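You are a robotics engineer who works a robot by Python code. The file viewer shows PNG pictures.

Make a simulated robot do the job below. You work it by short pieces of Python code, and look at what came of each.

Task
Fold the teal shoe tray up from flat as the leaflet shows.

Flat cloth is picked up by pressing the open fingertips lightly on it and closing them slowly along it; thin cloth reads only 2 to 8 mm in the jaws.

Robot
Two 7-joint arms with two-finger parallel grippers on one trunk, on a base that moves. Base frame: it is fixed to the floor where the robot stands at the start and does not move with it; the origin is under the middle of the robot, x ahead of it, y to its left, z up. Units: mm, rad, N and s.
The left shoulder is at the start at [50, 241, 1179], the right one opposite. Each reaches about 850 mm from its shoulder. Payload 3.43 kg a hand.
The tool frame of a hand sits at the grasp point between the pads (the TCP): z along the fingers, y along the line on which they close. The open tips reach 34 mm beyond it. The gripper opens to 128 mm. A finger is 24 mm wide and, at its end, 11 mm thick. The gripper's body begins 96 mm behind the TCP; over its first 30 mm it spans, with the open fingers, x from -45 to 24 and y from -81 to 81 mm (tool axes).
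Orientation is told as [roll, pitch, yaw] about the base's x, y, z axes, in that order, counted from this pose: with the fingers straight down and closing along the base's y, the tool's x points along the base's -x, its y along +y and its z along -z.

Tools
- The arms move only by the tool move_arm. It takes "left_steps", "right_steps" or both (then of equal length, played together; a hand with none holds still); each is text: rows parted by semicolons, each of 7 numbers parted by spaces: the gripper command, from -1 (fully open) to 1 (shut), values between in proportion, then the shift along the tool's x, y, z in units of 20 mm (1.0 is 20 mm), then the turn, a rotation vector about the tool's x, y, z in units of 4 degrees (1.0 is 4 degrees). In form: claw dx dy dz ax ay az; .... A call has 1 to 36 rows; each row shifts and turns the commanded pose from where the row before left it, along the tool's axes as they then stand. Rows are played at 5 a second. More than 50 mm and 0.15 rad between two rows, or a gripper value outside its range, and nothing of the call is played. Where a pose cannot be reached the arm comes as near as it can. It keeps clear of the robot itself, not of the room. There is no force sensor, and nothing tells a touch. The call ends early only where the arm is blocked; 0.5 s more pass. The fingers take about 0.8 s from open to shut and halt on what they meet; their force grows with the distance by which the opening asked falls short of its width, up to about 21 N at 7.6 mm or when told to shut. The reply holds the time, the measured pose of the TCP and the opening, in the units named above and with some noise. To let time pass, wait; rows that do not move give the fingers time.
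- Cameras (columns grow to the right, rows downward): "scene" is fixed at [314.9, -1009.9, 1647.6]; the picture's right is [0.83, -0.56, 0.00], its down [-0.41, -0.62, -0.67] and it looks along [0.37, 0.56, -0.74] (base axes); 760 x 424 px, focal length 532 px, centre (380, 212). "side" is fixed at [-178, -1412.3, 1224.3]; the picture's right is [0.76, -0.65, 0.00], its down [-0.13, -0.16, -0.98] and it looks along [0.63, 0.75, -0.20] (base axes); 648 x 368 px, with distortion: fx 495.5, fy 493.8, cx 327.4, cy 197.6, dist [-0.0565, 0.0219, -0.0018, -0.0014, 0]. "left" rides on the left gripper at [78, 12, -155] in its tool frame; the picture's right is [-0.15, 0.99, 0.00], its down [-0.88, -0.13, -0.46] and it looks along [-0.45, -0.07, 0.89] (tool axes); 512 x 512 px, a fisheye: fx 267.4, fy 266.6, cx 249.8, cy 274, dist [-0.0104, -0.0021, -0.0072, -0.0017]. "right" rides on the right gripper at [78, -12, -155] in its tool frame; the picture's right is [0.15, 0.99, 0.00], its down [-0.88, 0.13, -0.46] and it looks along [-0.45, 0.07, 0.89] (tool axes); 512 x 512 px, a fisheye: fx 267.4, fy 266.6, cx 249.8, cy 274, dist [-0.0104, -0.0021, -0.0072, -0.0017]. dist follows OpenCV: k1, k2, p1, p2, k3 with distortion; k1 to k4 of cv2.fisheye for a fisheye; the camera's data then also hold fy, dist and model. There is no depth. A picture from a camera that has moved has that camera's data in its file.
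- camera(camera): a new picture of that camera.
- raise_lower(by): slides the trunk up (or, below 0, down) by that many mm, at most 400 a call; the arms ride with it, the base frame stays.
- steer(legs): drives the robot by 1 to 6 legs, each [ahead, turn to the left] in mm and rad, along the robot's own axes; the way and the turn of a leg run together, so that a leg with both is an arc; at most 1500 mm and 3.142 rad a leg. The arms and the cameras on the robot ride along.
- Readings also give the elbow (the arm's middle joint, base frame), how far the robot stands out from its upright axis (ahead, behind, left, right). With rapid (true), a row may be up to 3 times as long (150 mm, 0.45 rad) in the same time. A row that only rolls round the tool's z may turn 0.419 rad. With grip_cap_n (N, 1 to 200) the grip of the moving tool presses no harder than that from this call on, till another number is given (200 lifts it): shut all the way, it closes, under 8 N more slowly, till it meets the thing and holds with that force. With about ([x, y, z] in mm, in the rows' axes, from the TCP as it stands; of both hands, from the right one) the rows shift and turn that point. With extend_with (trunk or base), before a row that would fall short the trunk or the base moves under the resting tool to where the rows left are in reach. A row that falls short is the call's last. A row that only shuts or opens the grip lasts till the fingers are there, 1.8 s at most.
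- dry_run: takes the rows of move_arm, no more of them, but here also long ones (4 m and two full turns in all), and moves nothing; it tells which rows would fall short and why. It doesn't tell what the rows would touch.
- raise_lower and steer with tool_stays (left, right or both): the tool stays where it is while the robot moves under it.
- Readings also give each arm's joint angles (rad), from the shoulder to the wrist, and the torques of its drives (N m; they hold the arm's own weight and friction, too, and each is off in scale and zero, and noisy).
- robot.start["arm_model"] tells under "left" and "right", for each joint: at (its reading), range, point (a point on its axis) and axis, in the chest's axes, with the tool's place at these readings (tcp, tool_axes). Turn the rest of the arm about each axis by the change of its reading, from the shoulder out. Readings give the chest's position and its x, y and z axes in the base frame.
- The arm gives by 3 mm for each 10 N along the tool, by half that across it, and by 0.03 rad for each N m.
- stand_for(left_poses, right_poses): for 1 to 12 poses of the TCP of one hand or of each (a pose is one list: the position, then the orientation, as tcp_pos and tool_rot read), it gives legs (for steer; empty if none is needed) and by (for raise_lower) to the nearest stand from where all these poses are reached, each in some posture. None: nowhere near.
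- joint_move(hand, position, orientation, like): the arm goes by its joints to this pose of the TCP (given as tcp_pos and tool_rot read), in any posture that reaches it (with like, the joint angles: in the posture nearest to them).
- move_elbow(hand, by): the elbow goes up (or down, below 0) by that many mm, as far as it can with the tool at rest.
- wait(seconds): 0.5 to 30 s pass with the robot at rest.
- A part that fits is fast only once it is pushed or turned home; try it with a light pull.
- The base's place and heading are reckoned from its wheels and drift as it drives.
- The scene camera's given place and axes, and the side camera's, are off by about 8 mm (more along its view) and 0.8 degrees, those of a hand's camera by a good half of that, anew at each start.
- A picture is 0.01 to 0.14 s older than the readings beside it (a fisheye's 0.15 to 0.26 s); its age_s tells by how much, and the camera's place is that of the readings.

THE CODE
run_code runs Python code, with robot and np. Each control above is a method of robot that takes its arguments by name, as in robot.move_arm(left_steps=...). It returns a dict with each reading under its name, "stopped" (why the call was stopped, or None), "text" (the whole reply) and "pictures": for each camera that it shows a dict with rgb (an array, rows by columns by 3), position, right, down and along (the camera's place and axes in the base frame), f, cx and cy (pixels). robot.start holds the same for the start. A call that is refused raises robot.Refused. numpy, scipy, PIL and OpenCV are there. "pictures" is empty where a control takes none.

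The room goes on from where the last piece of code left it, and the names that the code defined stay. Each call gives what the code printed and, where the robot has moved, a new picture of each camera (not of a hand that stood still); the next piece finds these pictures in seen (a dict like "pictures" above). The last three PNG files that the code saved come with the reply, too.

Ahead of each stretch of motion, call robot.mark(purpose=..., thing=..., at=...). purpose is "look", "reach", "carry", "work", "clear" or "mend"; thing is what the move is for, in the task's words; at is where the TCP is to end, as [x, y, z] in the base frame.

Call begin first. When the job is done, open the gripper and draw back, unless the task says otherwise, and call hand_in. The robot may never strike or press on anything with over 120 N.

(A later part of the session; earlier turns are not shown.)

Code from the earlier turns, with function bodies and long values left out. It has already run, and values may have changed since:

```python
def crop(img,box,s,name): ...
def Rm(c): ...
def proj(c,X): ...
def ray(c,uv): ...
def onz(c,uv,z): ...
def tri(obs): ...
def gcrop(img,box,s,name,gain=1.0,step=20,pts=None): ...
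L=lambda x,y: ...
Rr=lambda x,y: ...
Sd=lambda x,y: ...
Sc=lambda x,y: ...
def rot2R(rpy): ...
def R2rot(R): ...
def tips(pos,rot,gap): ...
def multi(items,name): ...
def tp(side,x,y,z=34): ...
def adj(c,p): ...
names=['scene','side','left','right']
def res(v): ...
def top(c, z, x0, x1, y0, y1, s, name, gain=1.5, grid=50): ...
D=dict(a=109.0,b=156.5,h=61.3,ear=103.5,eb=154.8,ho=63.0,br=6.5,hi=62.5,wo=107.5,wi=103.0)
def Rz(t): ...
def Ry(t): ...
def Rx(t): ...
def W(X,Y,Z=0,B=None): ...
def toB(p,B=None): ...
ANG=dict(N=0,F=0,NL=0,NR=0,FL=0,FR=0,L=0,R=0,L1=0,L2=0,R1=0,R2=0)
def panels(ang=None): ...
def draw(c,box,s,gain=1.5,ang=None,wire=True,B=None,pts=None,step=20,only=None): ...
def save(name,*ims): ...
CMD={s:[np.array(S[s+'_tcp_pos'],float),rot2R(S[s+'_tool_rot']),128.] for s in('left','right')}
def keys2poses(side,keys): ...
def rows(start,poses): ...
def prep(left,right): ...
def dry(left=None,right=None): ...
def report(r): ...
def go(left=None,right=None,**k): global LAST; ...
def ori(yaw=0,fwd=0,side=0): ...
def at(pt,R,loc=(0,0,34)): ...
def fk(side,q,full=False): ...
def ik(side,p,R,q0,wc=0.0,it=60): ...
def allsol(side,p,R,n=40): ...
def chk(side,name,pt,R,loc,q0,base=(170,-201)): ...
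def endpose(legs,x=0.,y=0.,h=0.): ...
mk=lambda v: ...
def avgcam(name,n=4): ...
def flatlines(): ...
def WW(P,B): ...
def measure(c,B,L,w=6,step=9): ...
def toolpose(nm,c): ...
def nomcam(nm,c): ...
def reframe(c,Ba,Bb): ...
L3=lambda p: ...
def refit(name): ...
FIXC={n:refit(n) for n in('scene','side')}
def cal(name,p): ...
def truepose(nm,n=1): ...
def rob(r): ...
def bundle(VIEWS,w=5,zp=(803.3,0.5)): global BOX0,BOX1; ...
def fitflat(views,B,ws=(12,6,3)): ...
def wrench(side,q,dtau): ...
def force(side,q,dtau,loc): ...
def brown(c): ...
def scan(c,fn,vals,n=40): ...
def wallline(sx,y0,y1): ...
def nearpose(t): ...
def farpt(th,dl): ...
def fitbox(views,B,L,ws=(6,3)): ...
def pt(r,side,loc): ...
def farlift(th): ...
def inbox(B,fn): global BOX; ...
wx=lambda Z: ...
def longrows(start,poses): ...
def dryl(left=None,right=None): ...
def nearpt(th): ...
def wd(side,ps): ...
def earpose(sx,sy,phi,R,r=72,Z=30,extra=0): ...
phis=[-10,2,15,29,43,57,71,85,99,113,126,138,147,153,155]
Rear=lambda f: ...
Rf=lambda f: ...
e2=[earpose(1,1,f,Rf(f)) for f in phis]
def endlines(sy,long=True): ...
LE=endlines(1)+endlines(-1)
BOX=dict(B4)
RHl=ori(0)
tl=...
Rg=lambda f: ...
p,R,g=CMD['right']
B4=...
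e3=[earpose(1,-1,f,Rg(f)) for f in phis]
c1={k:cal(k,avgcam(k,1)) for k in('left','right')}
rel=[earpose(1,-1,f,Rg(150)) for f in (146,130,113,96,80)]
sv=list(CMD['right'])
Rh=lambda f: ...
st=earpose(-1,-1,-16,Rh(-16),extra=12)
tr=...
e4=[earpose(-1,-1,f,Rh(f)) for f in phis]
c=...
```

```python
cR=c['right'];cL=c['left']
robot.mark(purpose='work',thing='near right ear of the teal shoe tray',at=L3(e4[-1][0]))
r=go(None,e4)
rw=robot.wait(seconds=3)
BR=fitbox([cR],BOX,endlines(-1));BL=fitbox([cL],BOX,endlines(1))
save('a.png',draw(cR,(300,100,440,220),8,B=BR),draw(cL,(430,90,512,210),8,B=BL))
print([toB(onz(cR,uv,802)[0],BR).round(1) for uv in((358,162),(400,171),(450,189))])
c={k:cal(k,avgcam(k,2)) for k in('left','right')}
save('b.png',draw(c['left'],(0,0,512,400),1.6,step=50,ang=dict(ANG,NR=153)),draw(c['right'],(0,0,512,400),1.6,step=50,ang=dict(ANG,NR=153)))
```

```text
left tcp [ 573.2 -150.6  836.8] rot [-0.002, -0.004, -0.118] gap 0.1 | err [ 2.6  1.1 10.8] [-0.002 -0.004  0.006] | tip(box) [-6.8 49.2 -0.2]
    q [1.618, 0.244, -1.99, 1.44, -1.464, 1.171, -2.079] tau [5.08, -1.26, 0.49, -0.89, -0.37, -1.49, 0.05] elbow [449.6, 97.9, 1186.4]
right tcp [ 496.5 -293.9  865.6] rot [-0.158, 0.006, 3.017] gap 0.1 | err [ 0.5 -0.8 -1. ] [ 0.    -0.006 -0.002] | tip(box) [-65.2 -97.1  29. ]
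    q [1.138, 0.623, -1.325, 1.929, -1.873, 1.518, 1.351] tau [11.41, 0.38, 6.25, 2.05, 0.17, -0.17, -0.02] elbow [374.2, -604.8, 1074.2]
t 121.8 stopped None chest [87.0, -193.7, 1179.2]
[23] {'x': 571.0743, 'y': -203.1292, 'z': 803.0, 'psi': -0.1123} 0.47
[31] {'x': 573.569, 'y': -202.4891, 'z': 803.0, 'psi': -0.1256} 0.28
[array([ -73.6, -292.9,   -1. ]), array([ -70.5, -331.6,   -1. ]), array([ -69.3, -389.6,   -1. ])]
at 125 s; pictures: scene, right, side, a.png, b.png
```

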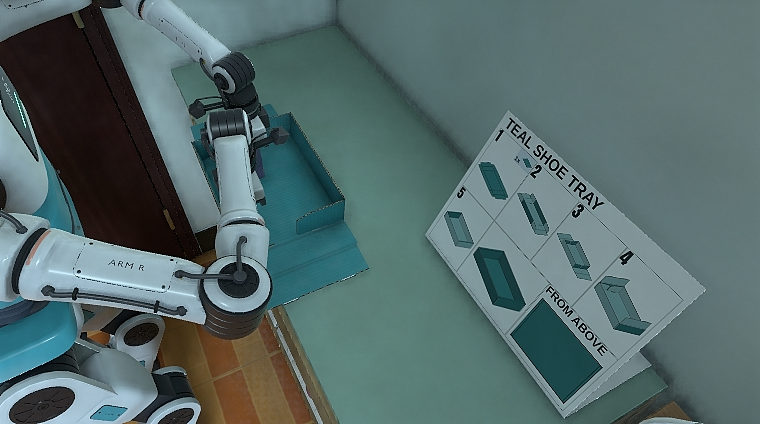

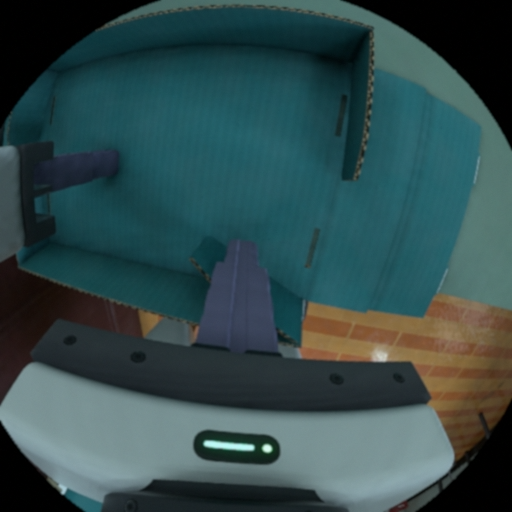

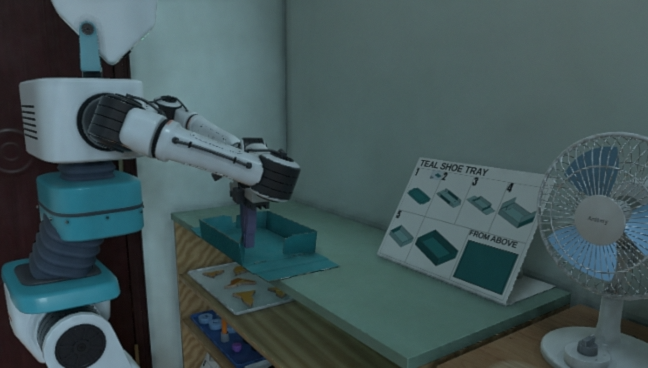

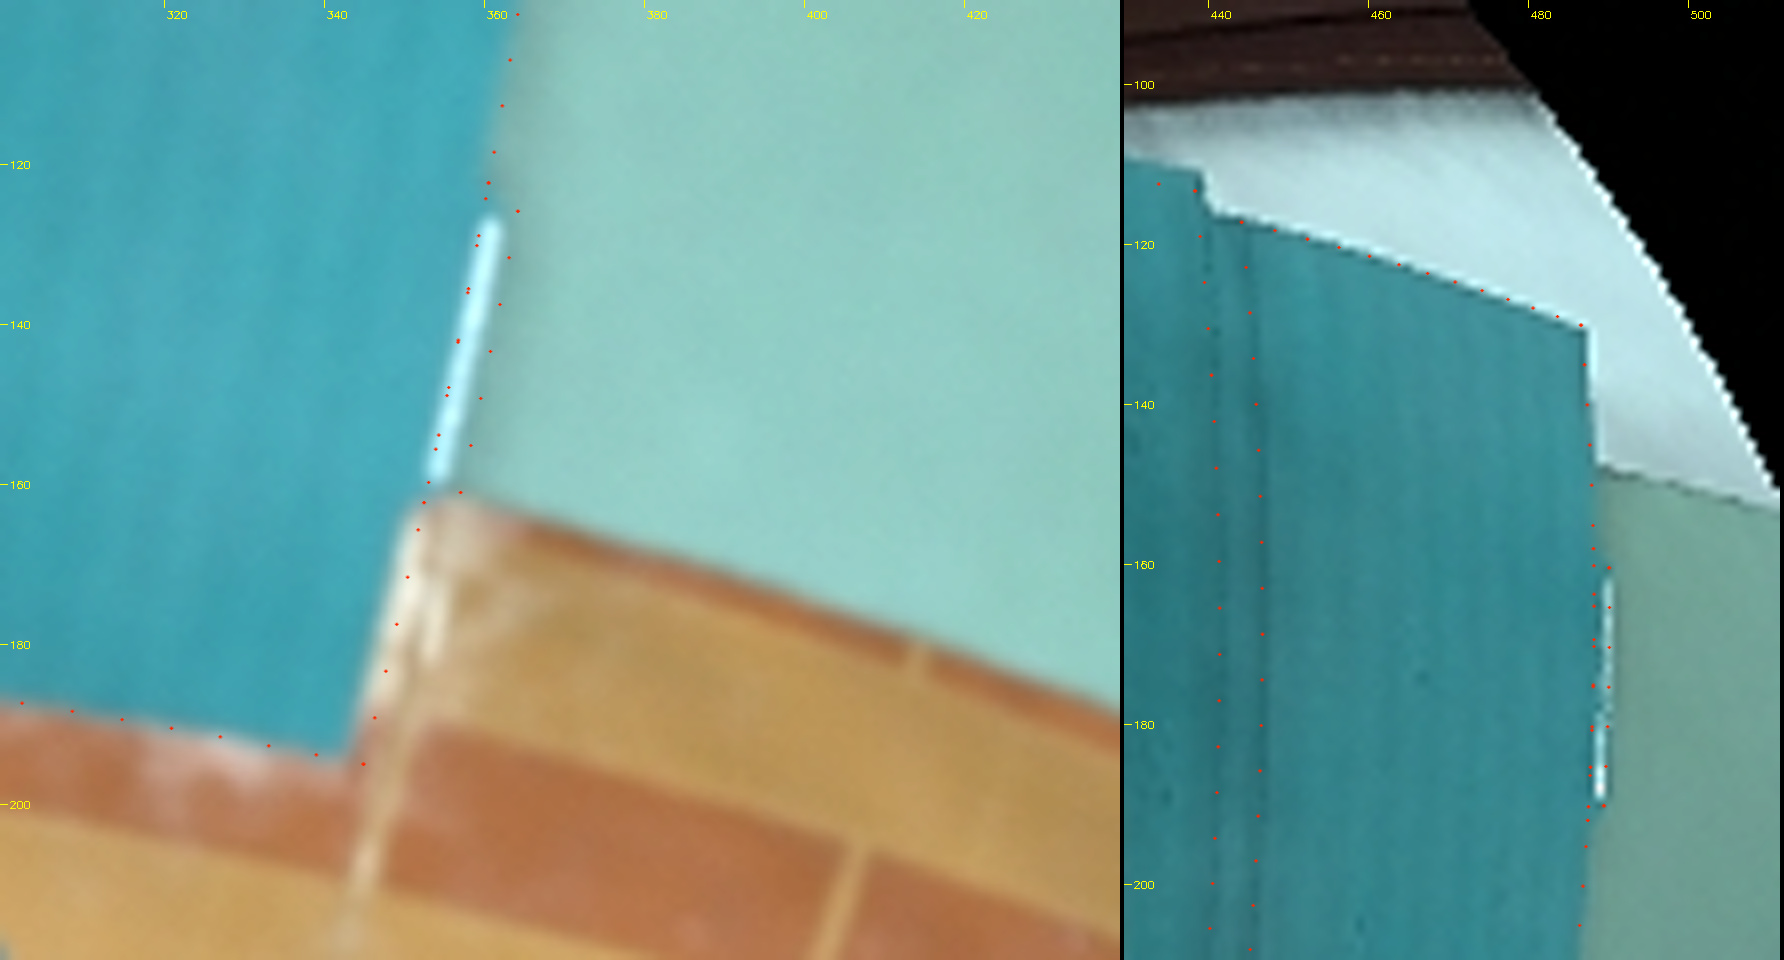

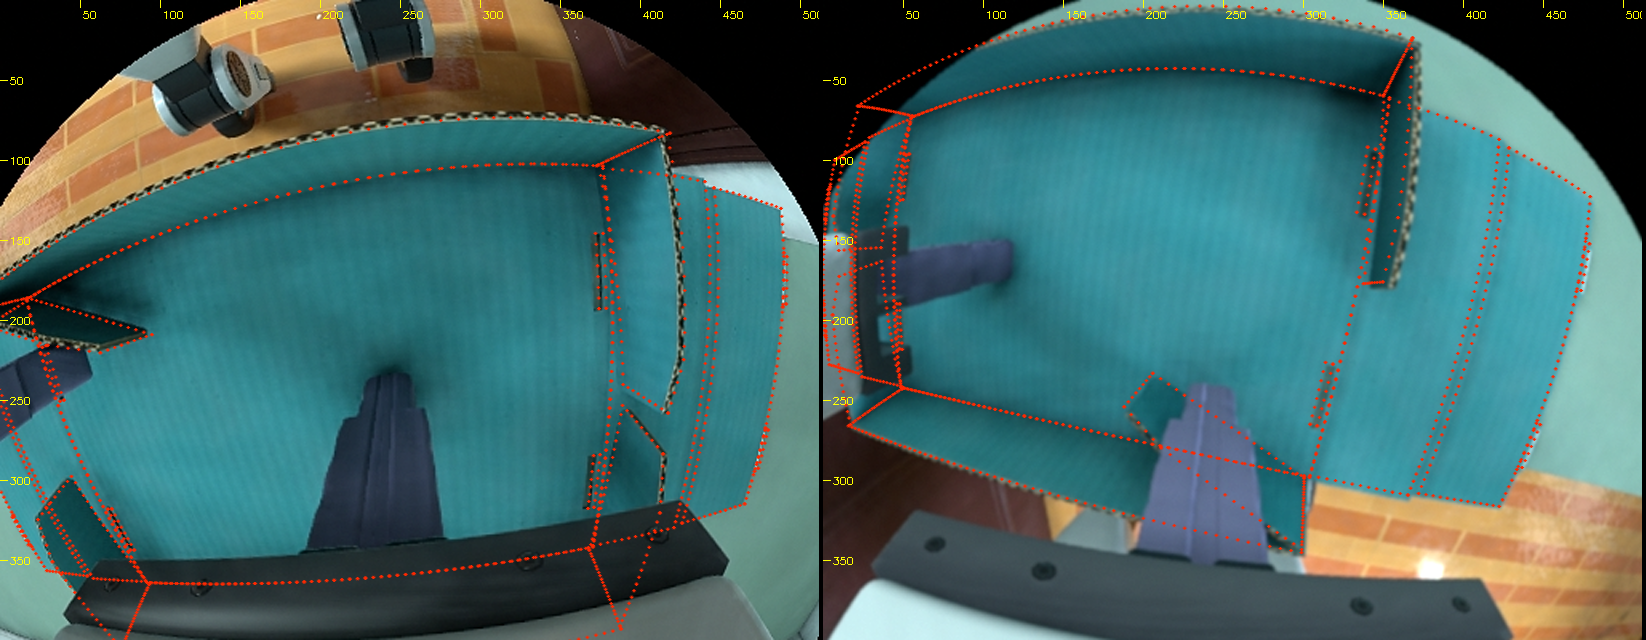

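```python
BOX.update(x=573.7,y=-202.3,psi=-0.124);ANG.update(NR=88)
dv=lambda t:np.array([np.cos(np.radians(t)),np.sin(np.radians(t))])
nv=lambda t:np.array([-np.sin(np.radians(t)),np.cos(np.radians(t))])
YAW={1:0,-1:180};SIDE={1:'left',-1:'right'}
def Rend(sy,tilt,fwd=0): return ori(YAW[sy],fwd,-sy*tilt)
def hinge2(al,ga): return np.array([D['b'],-1.5])+D['ho']*dv(al)+D['br']*dv(al+ga/2)
def endpose(sy,al,ga,X,tilt,gap=0,r=47.3,s=19,off=0):
    """the inner finger's rounded outer corner against the outside of the end flap"""
    th=al+ga;H=hinge2(al,ga);t=np.radians(tilt)
    if th<90-tilt:
        zt=np.array([-np.sin(t),-np.cos(t)]);nf=np.array([-np.cos(t),np.sin(t)])
        C=H+D['hi']*dv(th)-1.5*nv(th)+(s-5)*zt-(5+off)*nf
    else: C=H+r*dv(th)-(6.5+off)*nv(th)
    R=Rend(sy,tilt);return (at((X,sy*C[0],C[1]),R,(0,-gap/2-6,29)),R,gap)
def tippose(sy,X,eta,Z,tilt,gap=0):
    R=Rend(sy,tilt);return (at((X,sy*eta,Z),R),R,gap)
def simul(side,q,poses,chest=(88,-193.7,1178.5),h=-0.0175):
    Q=Rz(h);out=[]
    for p,R,g in poses:
        q,e,er=ik(side,Q.T@(p-chest),Q.T@R,q);out.append((q.copy(),Q@fk(side,q,True)[2][3]+chest,e))
    return out
def raise_rows(sy,X0,X1):
    als=[0,2,6,12,19,27,36,45,54,63,72,80,86,90,90]
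    return [endpose(sy,a,min(18,a*.9)+(6 if i==len(als)-1 else 0),np.interp(a,[10,70],[X0,X1]),np.interp(a,[35,90],[36,22])) for i,a in enumerate(als)]
TL=36
print([np.round(toB(p+34*R[:,2]),0).tolist() for p,R,g in raise_rows(1,-103,-60)])
goal=endpose(1,0,0,-103,TL,off=6)
tl=keys2poses('left',[(4,*tippose(1,-15,60,45,3)),(8,*tippose(1,-50,170,85,14)),(14,*tippose(1,-100,305,20,32)),(18,*goal)])
q0=np.array(LAST['left_joint angles'])
for q,el,e in simul('left',q0,tl+raise_rows(1,-103,-60))[::3]: print(q.round(2),el.round(),round(e,1))
# door plane from the left hand camera and the scene camera
print(onz(FIXC['scene'],[(113,290),(160,272),(200,255),(231,242)],0).round())
```

```text
[[-103.0, 286.0, -25.0], [-103.0, 286.0, -18.0], [-103.0, 285.0, -5.0], [-102.0, 280.0, 14.0], [-97.0, 271.0, 35.0], [-91.0, 261.0, 51.0], [-84.0, 248.0, 67.0], [-78.0, 235.0, 80.0], [-71.0, 221.0, 90.0], [-65.0, 205.0, 99.0], [-60.0, 188.0, 105.0], [-60.0, 172.0, 107.0], [-60.0, 160.0, 108.0], [-60.0, 152.0, 108.0], [-60.0, 147.0, 106.0]]
[ 1.62  0.25 -1.99  1.45 -1.46  1.17 -2.08] [ 448.  102. 1186.] 0.0
[ 1.7   0.35 -1.94  1.55 -1.41  1.2  -2.1 ] [ 440.  129. 1210.] 0.0
[ 1.75  0.72 -1.91  1.76 -1.35  1.19 -2.28] [ 389.  231. 1217.] 0.0
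[ 1.7   1.07 -1.89  1.79 -1.23  1.16 -2.64] [ 312.  306. 1194.] 0.0
[ 1.35  1.26 -1.63  1.62 -1.11  1.2  -3.  ] [ 258.  334. 1152.] 0.0
[ 0.48  1.08 -0.6   1.53 -1.39  1.44 -3.  ] [ 234.  313. 1048.] 0.0
[ 0.33  0.91 -0.34  1.51 -1.56  1.56 -3.  ] [ 228.  286. 1001.] 0.0
[ 0.36  0.93 -0.29  1.59 -1.54  1.63 -3.  ] [ 231.  290. 1007.] 0.0
[ 0.5   0.89 -0.32  1.67 -1.53  1.71 -2.82] [ 258.  282. 1012.] 0.0
[ 0.69  0.79 -0.45  1.76 -1.64  1.79 -2.59] [ 303.  258. 1018.] 0.0
[ 0.8   0.68 -0.56  1.82 -1.75  1.84 -2.41] [ 336.  230. 1019.] 0.0
[[113. 412.   0.]
 [282. 393.   0.]
 [435. 384.  -0.]
 [560. 375.   0.]]
at 125 s; pictures: none, as the robot has not moved
```

```python
def lower(side,q,z,chest=(88,-193.7,1178.5)):
    q=np.array(q,float);p,R=fk(side,q)
    for i in range(400):
        P_,RR,pts,axs=fk(side,q,True)
        if pts[3][2]+chest[2]<=z:break
        J=np.r_[np.cross(axs,P_-pts).T/300,axs.T];n=np.linalg.svd(J)[2][-1]
        if fk(side,q+.01*n,True)[2][3][2]>pts[3][2]:n=-n
        q,_,_=ik(side,p,R,q+.02*n)
    return q
def Rend(sy,tilt,fwd=0): return ori(YAW[sy],fwd,-sy*tilt)
for z,yw in((1075,0),(1075,15),(1050,0),(1050,15)):
    YAW[1]=yw
    goal=endpose(1,0,0,-103,TL,off=6)
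    tl=keys2poses('left',[(4,*tippose(1,-15,60,45,3)),(8,*tippose(1,-50,170,85,14)),(14,*tippose(1,-100,305,20,32)),(18,*goal)])
    ql=lower('left',q0,z);o=simul('left',ql,tl+raise_rows(1,-103,-60))
    Q=np.array([x[0] for x in o]);E=np.array([x[1] for x in o])
    print(z,yw,ql.round(2),'max elbow y',E[:,1].max().round(),E[E[:,1].argmax()].round(),'qmin',Q.min(0).round(2),'qmax',Q.max(0).round(2),max(x[2] for x in o).round(1))
YAW[1]=0
```

```text
1075 0 [ 1.2   0.29 -1.4   1.44 -1.93  1.58 -2.13] max elbow y 330.0 [ 247.  330. 1108.] qmin [ 0.33  0.3  -1.39  1.45 -1.92  1.35 -3.  ] qmax [ 1.25  1.22 -0.29  1.83 -1.28  1.85 -2.12] 0.0
1075 15 [ 1.2   0.29 -1.4   1.44 -1.93  1.58 -2.13] max elbow y 330.0 [ 243.  330. 1102.] qmin [ 0.71  0.3  -1.39  1.45 -1.93  1.24 -2.91] qmax [ 1.23  1.22 -0.97  1.84 -1.2   1.66 -1.87] 0.0
1050 0 [ 1.11  0.27 -1.26  1.44 -2.03  1.67 -2.17] max elbow y 325.0 [ 244.  325. 1086.] qmin [ 0.33  0.28 -1.26  1.45 -2.03  1.43 -3.  ] qmax [ 1.15  1.17 -0.29  1.83 -1.35  1.85 -2.16] 0.0
1050 15 [ 1.11  0.27 -1.26  1.44 -2.03  1.67 -2.17] max elbow y 324.0 [ 238.  324. 1077.] qmin [ 0.54  0.28 -1.25  1.45 -2.04  1.34 -2.88] qmax [ 1.13  1.16 -0.72  1.84 -1.3   1.76 -1.9 ] 0.0
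at 125 s; pictures: none, as the robot has not moved
```

```python
def swivel(side,q,z,chest=(88,-193.7,1178.5)):
    q=np.array(q,float);p,R=fk(side,q);sg=np.sign(z-fk(side,q,True)[2][3][2]-chest[2])
    for i in range(250):
        P_,RR,pts,axs=fk(side,q,True)
        if sg*(pts[3][2]+chest[2]-z)>=0:break
        J=np.r_[np.cross(axs,P_-pts).T/300,axs.T];n=np.linalg.svd(J)[2][-1]
        if sg*(fk(side,q+.01*n,True)[2][3][2]-pts[3][2])<0:n=-n
        q,_,_=ik(side,p,R,q+.02*n)
    return q
for z,yw in((1010,0),(990,0),(975,0),(990,15),(1270,20),(1300,30)):
    YAW[1]=yw
    goal=endpose(1,0,0,-103,TL,off=6)
    tl=keys2poses('left',[(4,*tippose(1,-15,60,45,3)),(8,*tippose(1,-50,170,85,14)),(14,*tippose(1,-100,305,20,32)),(18,*goal)])
    ql=swivel('left',q0,z);o=simul('left',ql,tl+raise_rows(1,-103,-60))
    Q=np.array([x[0] for x in o]);E=np.array([x[1] for x in o])
    print(z,yw,ql.round(2),E[0].round(),'max elbow y',E[E[:,1].argmax()].round(),'minz',E[:,2].min().round(),'\n    qmin',Q.min(0).round(2),'qmax',Q.max(0).round(2),max(x[2] for x in o).round(1))
YAW[1]=0
```

```text
1010 0 [ 0.95  0.2  -1.03  1.44 -2.24  1.82 -2.26] [ 398.   90. 1008.] max elbow y [ 234.  299. 1022.] minz 999.0 
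    qmin [ 0.33  0.21 -1.02  1.45 -2.24  1.57 -3.  ] qmax [ 0.98  0.98 -0.29  1.83 -1.53  1.93 -2.25] 0.0
990 0 [ 0.87  0.14 -0.89  1.44 -2.38  1.89 -2.34] [386.  74. 988.] max elbow y [ 231.  290. 1007.] minz 988.0 
    qmin [ 0.33  0.15 -0.89  1.45 -2.37  1.57 -3.  ] qmax [ 0.9   0.93 -0.17  1.83 -1.53  2.01 -2.32] 0.0
975 0 [ 0.81  0.09 -0.79  1.44 -2.5   1.95 -2.41] [375.  58. 973.] max elbow y [ 231.  290. 1007.] minz 973.0 
    qmin [ 0.33  0.1  -0.79  1.45 -2.49  1.57 -3.  ] qmax [ 0.89  0.93 -0.17  1.83 -1.53  2.01 -2.32] 0.0
990 15 [ 0.87  0.14 -0.89  1.44 -2.38  1.89 -2.34] [385.  72. 986.] max elbow y [236. 277. 993.] minz 974.0 
    qmin [ 0.28  0.15 -0.88  1.45 -2.39  1.69 -2.85] qmax [ 0.89  0.86 -0.14  1.84 -1.63  2.01 -2.06] 0.0
1270 20 [ 1.92  0.   -2.49  1.44 -0.91  0.8  -2.26] [ 438.   31. 1273.] max elbow y [ 271.  329. 1179.] minz 1159.0 
    qmin [ 1.5   0.   -2.57  1.45 -1.1   0.77 -3.  ] qmax [ 2.2   1.22 -2.05  1.84 -0.7   1.08 -1.99] 0.0
1300 30 [ 1.96 -0.05 -2.57  1.44 -0.79  0.75 -2.32] [ 434.   17. 1282.] max elbow y [ 287.  319. 1217.] minz 1189.0 
    qmin [ 1.74 -0.04 -2.57  1.45 -0.85  0.74 -2.96] qmax [ 2.21  1.13 -2.45  1.85 -0.58  0.97 -1.88] 0.0
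at 125 s; pictures: none, as the robot has not moved
```

```python
rel=[earpose(-1,-1,f,Rh(150)) for f in (146,130,113,96,80)]
sv=list(CMD['right']);CMD['right']=list(rel[-1])
tr=keys2poses('right',[(4,*tippose(-1,-82,255,32,20)),(8,*tippose(-1,-97,311,5,32)),(11,*tippose(-1,-97,303,-22,36)),(13,*endpose(-1,0,0,-97,36,off=5))])
CMD['right']=sv
print([toB(p+R@np.array([0,-11,34])).round().tolist() for p,R,g in tr])
up=raise_rows(-1,-97,-30)
prep(None,rel+tr);rows(tr[-1],up)
if dryl(None,rel+tr+up):
    robot.mark(purpose='reach',thing='right end wall of the teal shoe tray',at=L3(tr[-1][0]))
    r=go(None,rel+tr)
    c={k:cal(k,avgcam(k,2)) for k in('left','right')}
    save('a.png',draw(c['left'],(0,0,512,400),1.6,step=50),draw(c['right'],(0,0,512,400),1.6,step=50))
```

```text
[[-50.0, -183.0, 32.0], [-62.0, -203.0, 33.0], [-74.0, -225.0, 35.0], [-82.0, -245.0, 36.0], [-87.0, -263.0, 34.0], [-92.0, -282.0, 28.0], [-96.0, -296.0, 19.0], [-97.0, -302.0, 11.0], [-97.0, -300.0, 2.0], [-97.0, -297.0, -8.0], [-97.0, -294.0, -16.0], [-97.0, -287.0, -19.0], [-97.0, -281.0, -21.0]]
every row is in reach 
left tcp [ 573.3 -150.7  836.8] rot [-0.002, -0.004, -0.118] gap 0.1 | err [ 2.7  1.  10.8] [-0.002 -0.004  0.006] | tip(box) [-6.6 51.1 -0.2]
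    q [1.618, 0.244, -1.99, 1.438, -1.464, 1.173, -2.079] tau [5.06, -1.44, 0.46, -0.95, -0.4, -1.5, 0.05] elbow [449.6, 97.9, 1186.4]
right tcp [ 438.4 -495.8  802.1] rot [-0.627, 0.001, 3.018] gap 0.1 | err [-0.7  2.  -0.6] [-0.001 -0.001  0.   ] | tip(box) [ -97.9 -288.   -28.4]
    q [0.703, 1.412, -1.246, 1.866, -1.171, 0.845, 0.201] tau [6.38, 7.1, 5.3, 1.71, 0.45, -0.16, 0.03] elbow [177.3, -739.9, 1133.9]
t 128.7 stopped None chest [87.0, -193.6, 1179.2]
at 129 s; pictures: scene, right, side, a.png
```

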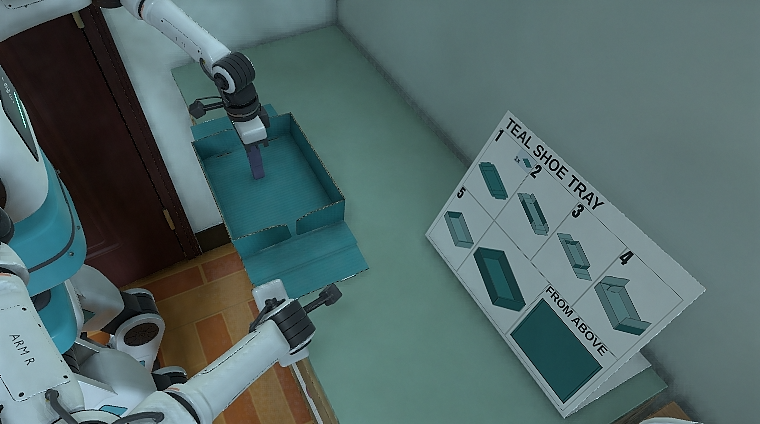

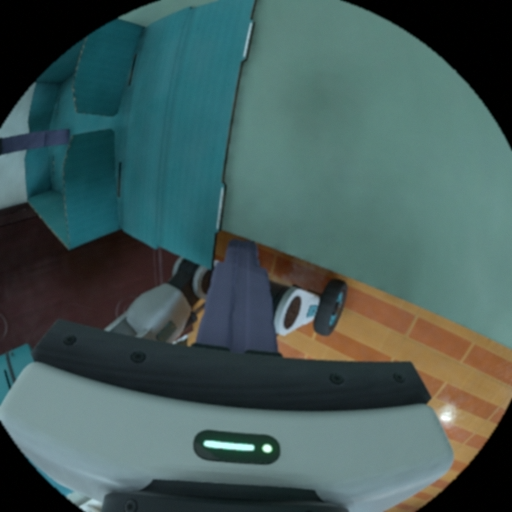

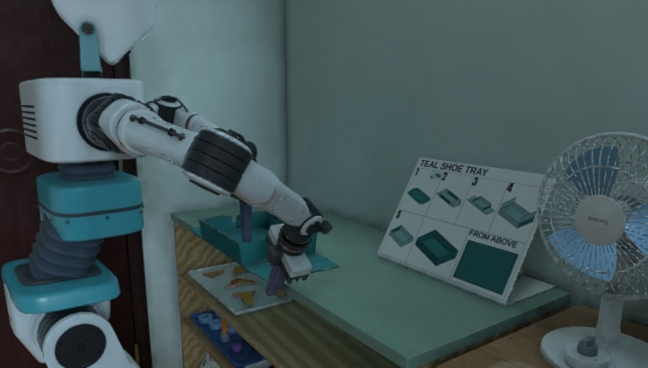

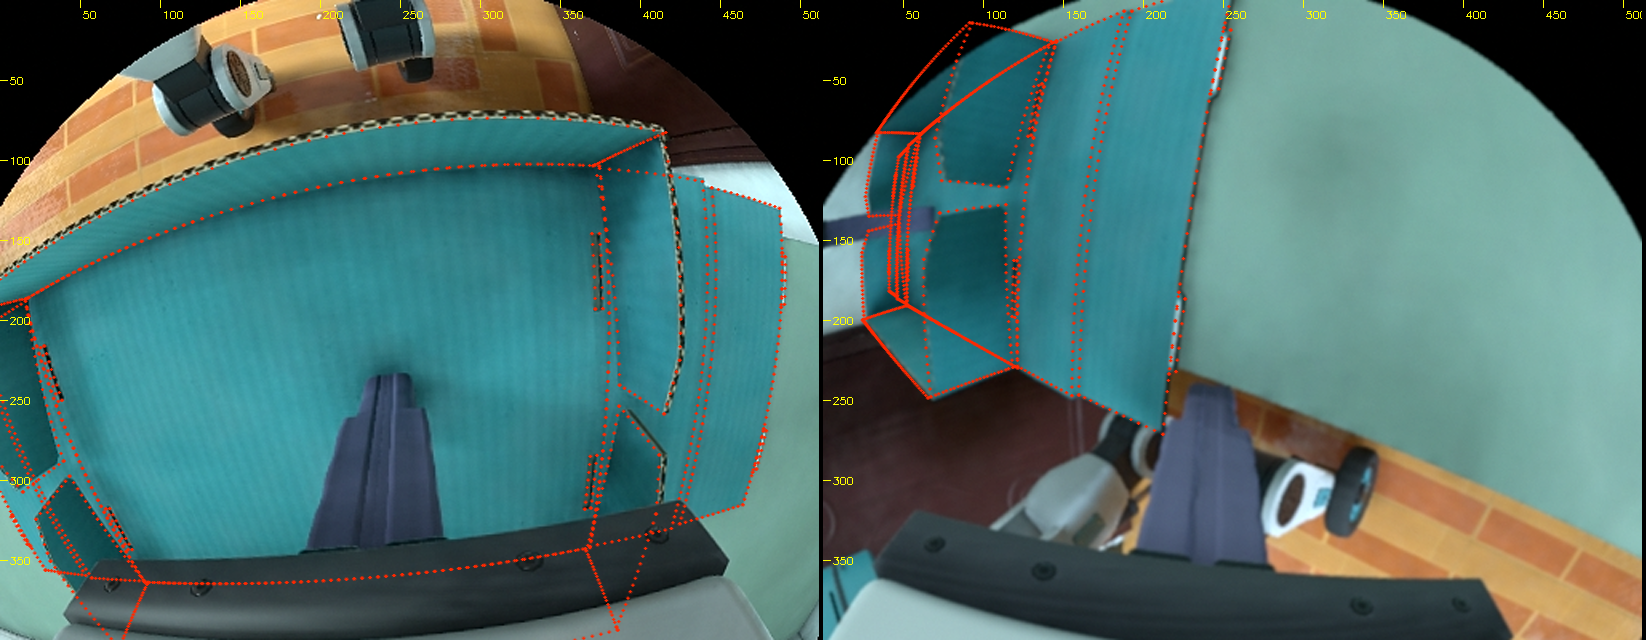

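```python
o=simul('right',np.array([1.138,0.623,-1.325,1.929,-1.873,1.518,1.351]),rel+tr);print('predicted',o[-1][0].round(2),o[-1][1].round())
robot.mark(purpose='work',thing='right end wall of the teal shoe tray',at=L3(up[-1][0]))
rr=go(None,up)
rw=robot.wait(seconds=3)
c={k:cal(k,avgcam(k,2)) for k in names}
g=dict(ANG,R=90,R1=11,R2=11)
save('a.png',draw(c['left'],(0,0,512,400),1.6,step=50,ang=g),draw(c['right'],(0,0,512,400),1.6,step=50,ang=g))
save('b.png',draw(c['side'],(190,170,350,290),6,1.8,ang=g,only=['R','Ri']),draw(c['scene'],(210,130,380,290),5,ang=g,only=['R','Ri']))
```

```text
predicted [ 0.73  1.42 -1.27  1.86 -1.16  0.85  0.19] [ 177. -740. 1134.]
left tcp [ 576.8 -152.8  837.5] rot [-0.002, -0.008, -0.116] gap 0.1 | err [ 6.2 -1.1 11.5] [-0.003 -0.008  0.008] | tip(box) [-2.8 49.4  0.5]
    q [1.62, 0.244, -1.988, 1.435, -1.468, 1.171, -2.079] tau [3.64, -2.29, 0.09, 0.86, 0.68, -0.85, 0.05] elbow [449.7, 99.1, 1183.7]
right tcp [ 523.1 -358.2  938.4] rot [-0.379, -0.001, 3.011] gap 0.1 | err [-1.1 -1.3 -2.5] [-0.005  0.002 -0.007] | tip(box) [ -30.9 -148.4  103.8]
    q [1.223, 0.918, -1.211, 1.939, -1.56, 1.384, 1.08] tau [12.75, -0.22, 7.68, 1.09, 0.55, -1.38, 0.05] elbow [324.8, -674.7, 1115.8]
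t 132.2 stopped None chest [88.3, -194.9, 1178.0]
at 135 s; pictures: scene, right, side, a.png, b.png
```

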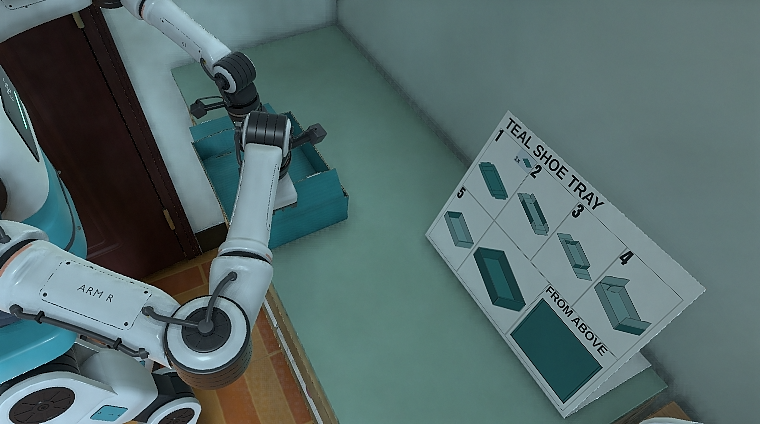

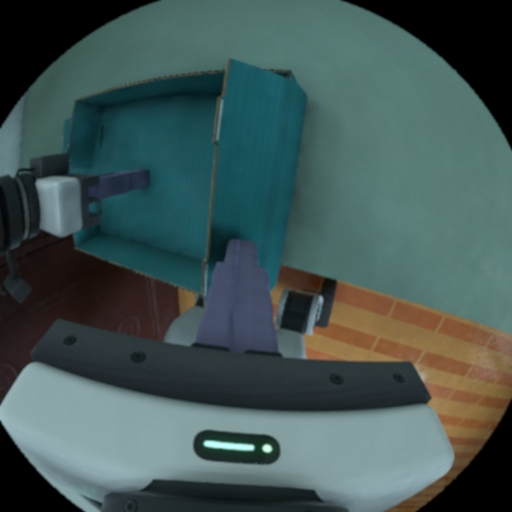

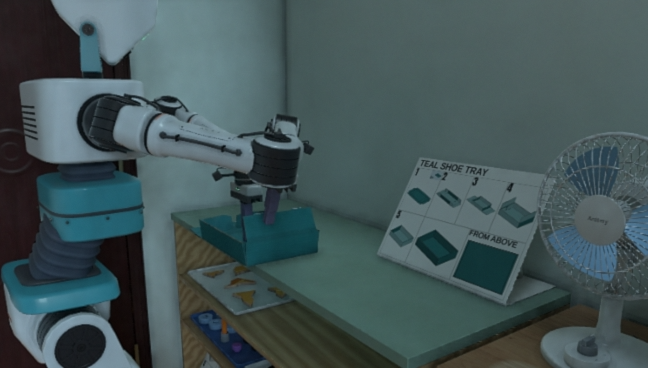

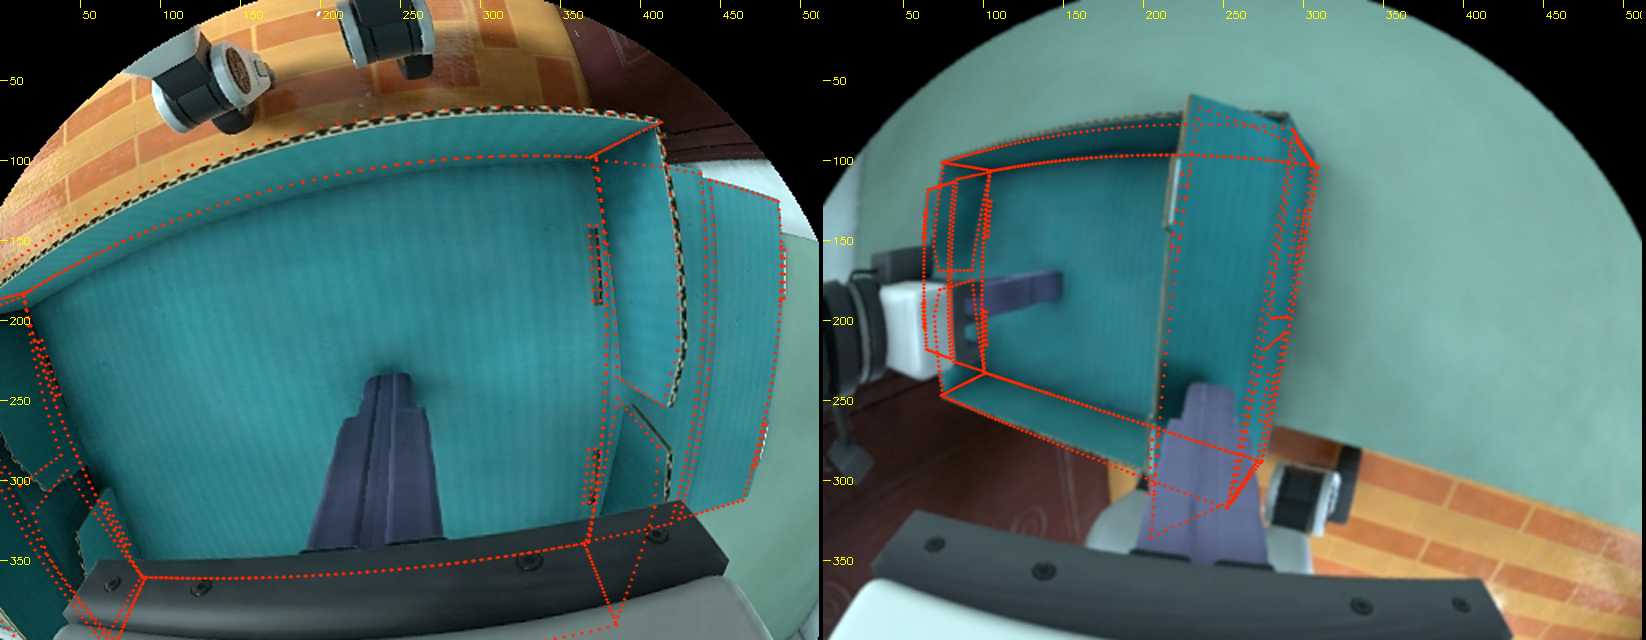

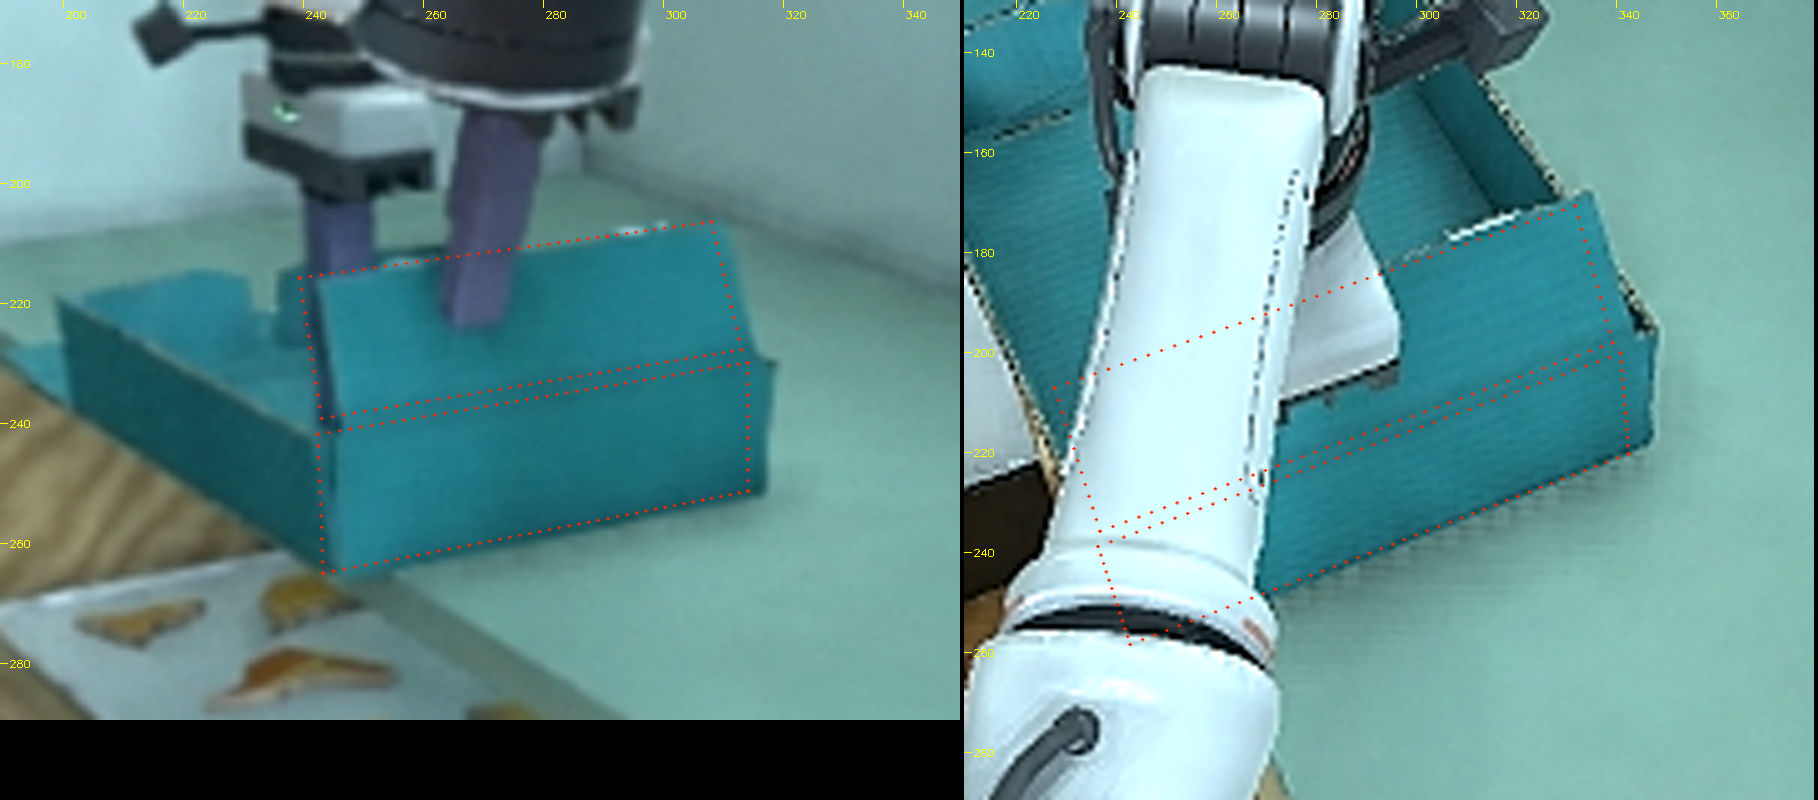

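```python
cc=c
def toplines():
    L=[]
    for sx,k in((-1,'N'),(1,'F')):
        t=np.radians(ANG[k]);L.append(('b',(sx*(D['a']+D['h']*np.cos(t)),-140,-1.5+D['h']*np.sin(t)),(sx*(D['a']+D['h']*np.cos(t)),140,-1.5+D['h']*np.sin(t))))
    return L
B5=fitbox([cc['left']],dict(BOX,x=BOX['x']+4,psi=-0.105),endlines(1));
B5=dict(BOX,x=578.5,y=-201.5,psi=-0.102)
g=dict(ANG,R=90,R1=11,R2=11)
save('a.png',draw(cc['left'],(0,50,512,380),3.2,step=50,ang=g,B=B5))
save('b.png',draw(cc['right'],(50,40,330,320),5,step=50,ang=g,B=B5))
save('c.png',draw(cc['left'],(0,160,140,380),5,1.9,wire=False))
```

```text
[32] {'x': 579.4818, 'y': -200.732, 'z': 803.0, 'psi': -0.0983} 0.24
at 135 s; pictures: a.png, b.png, c.png
```

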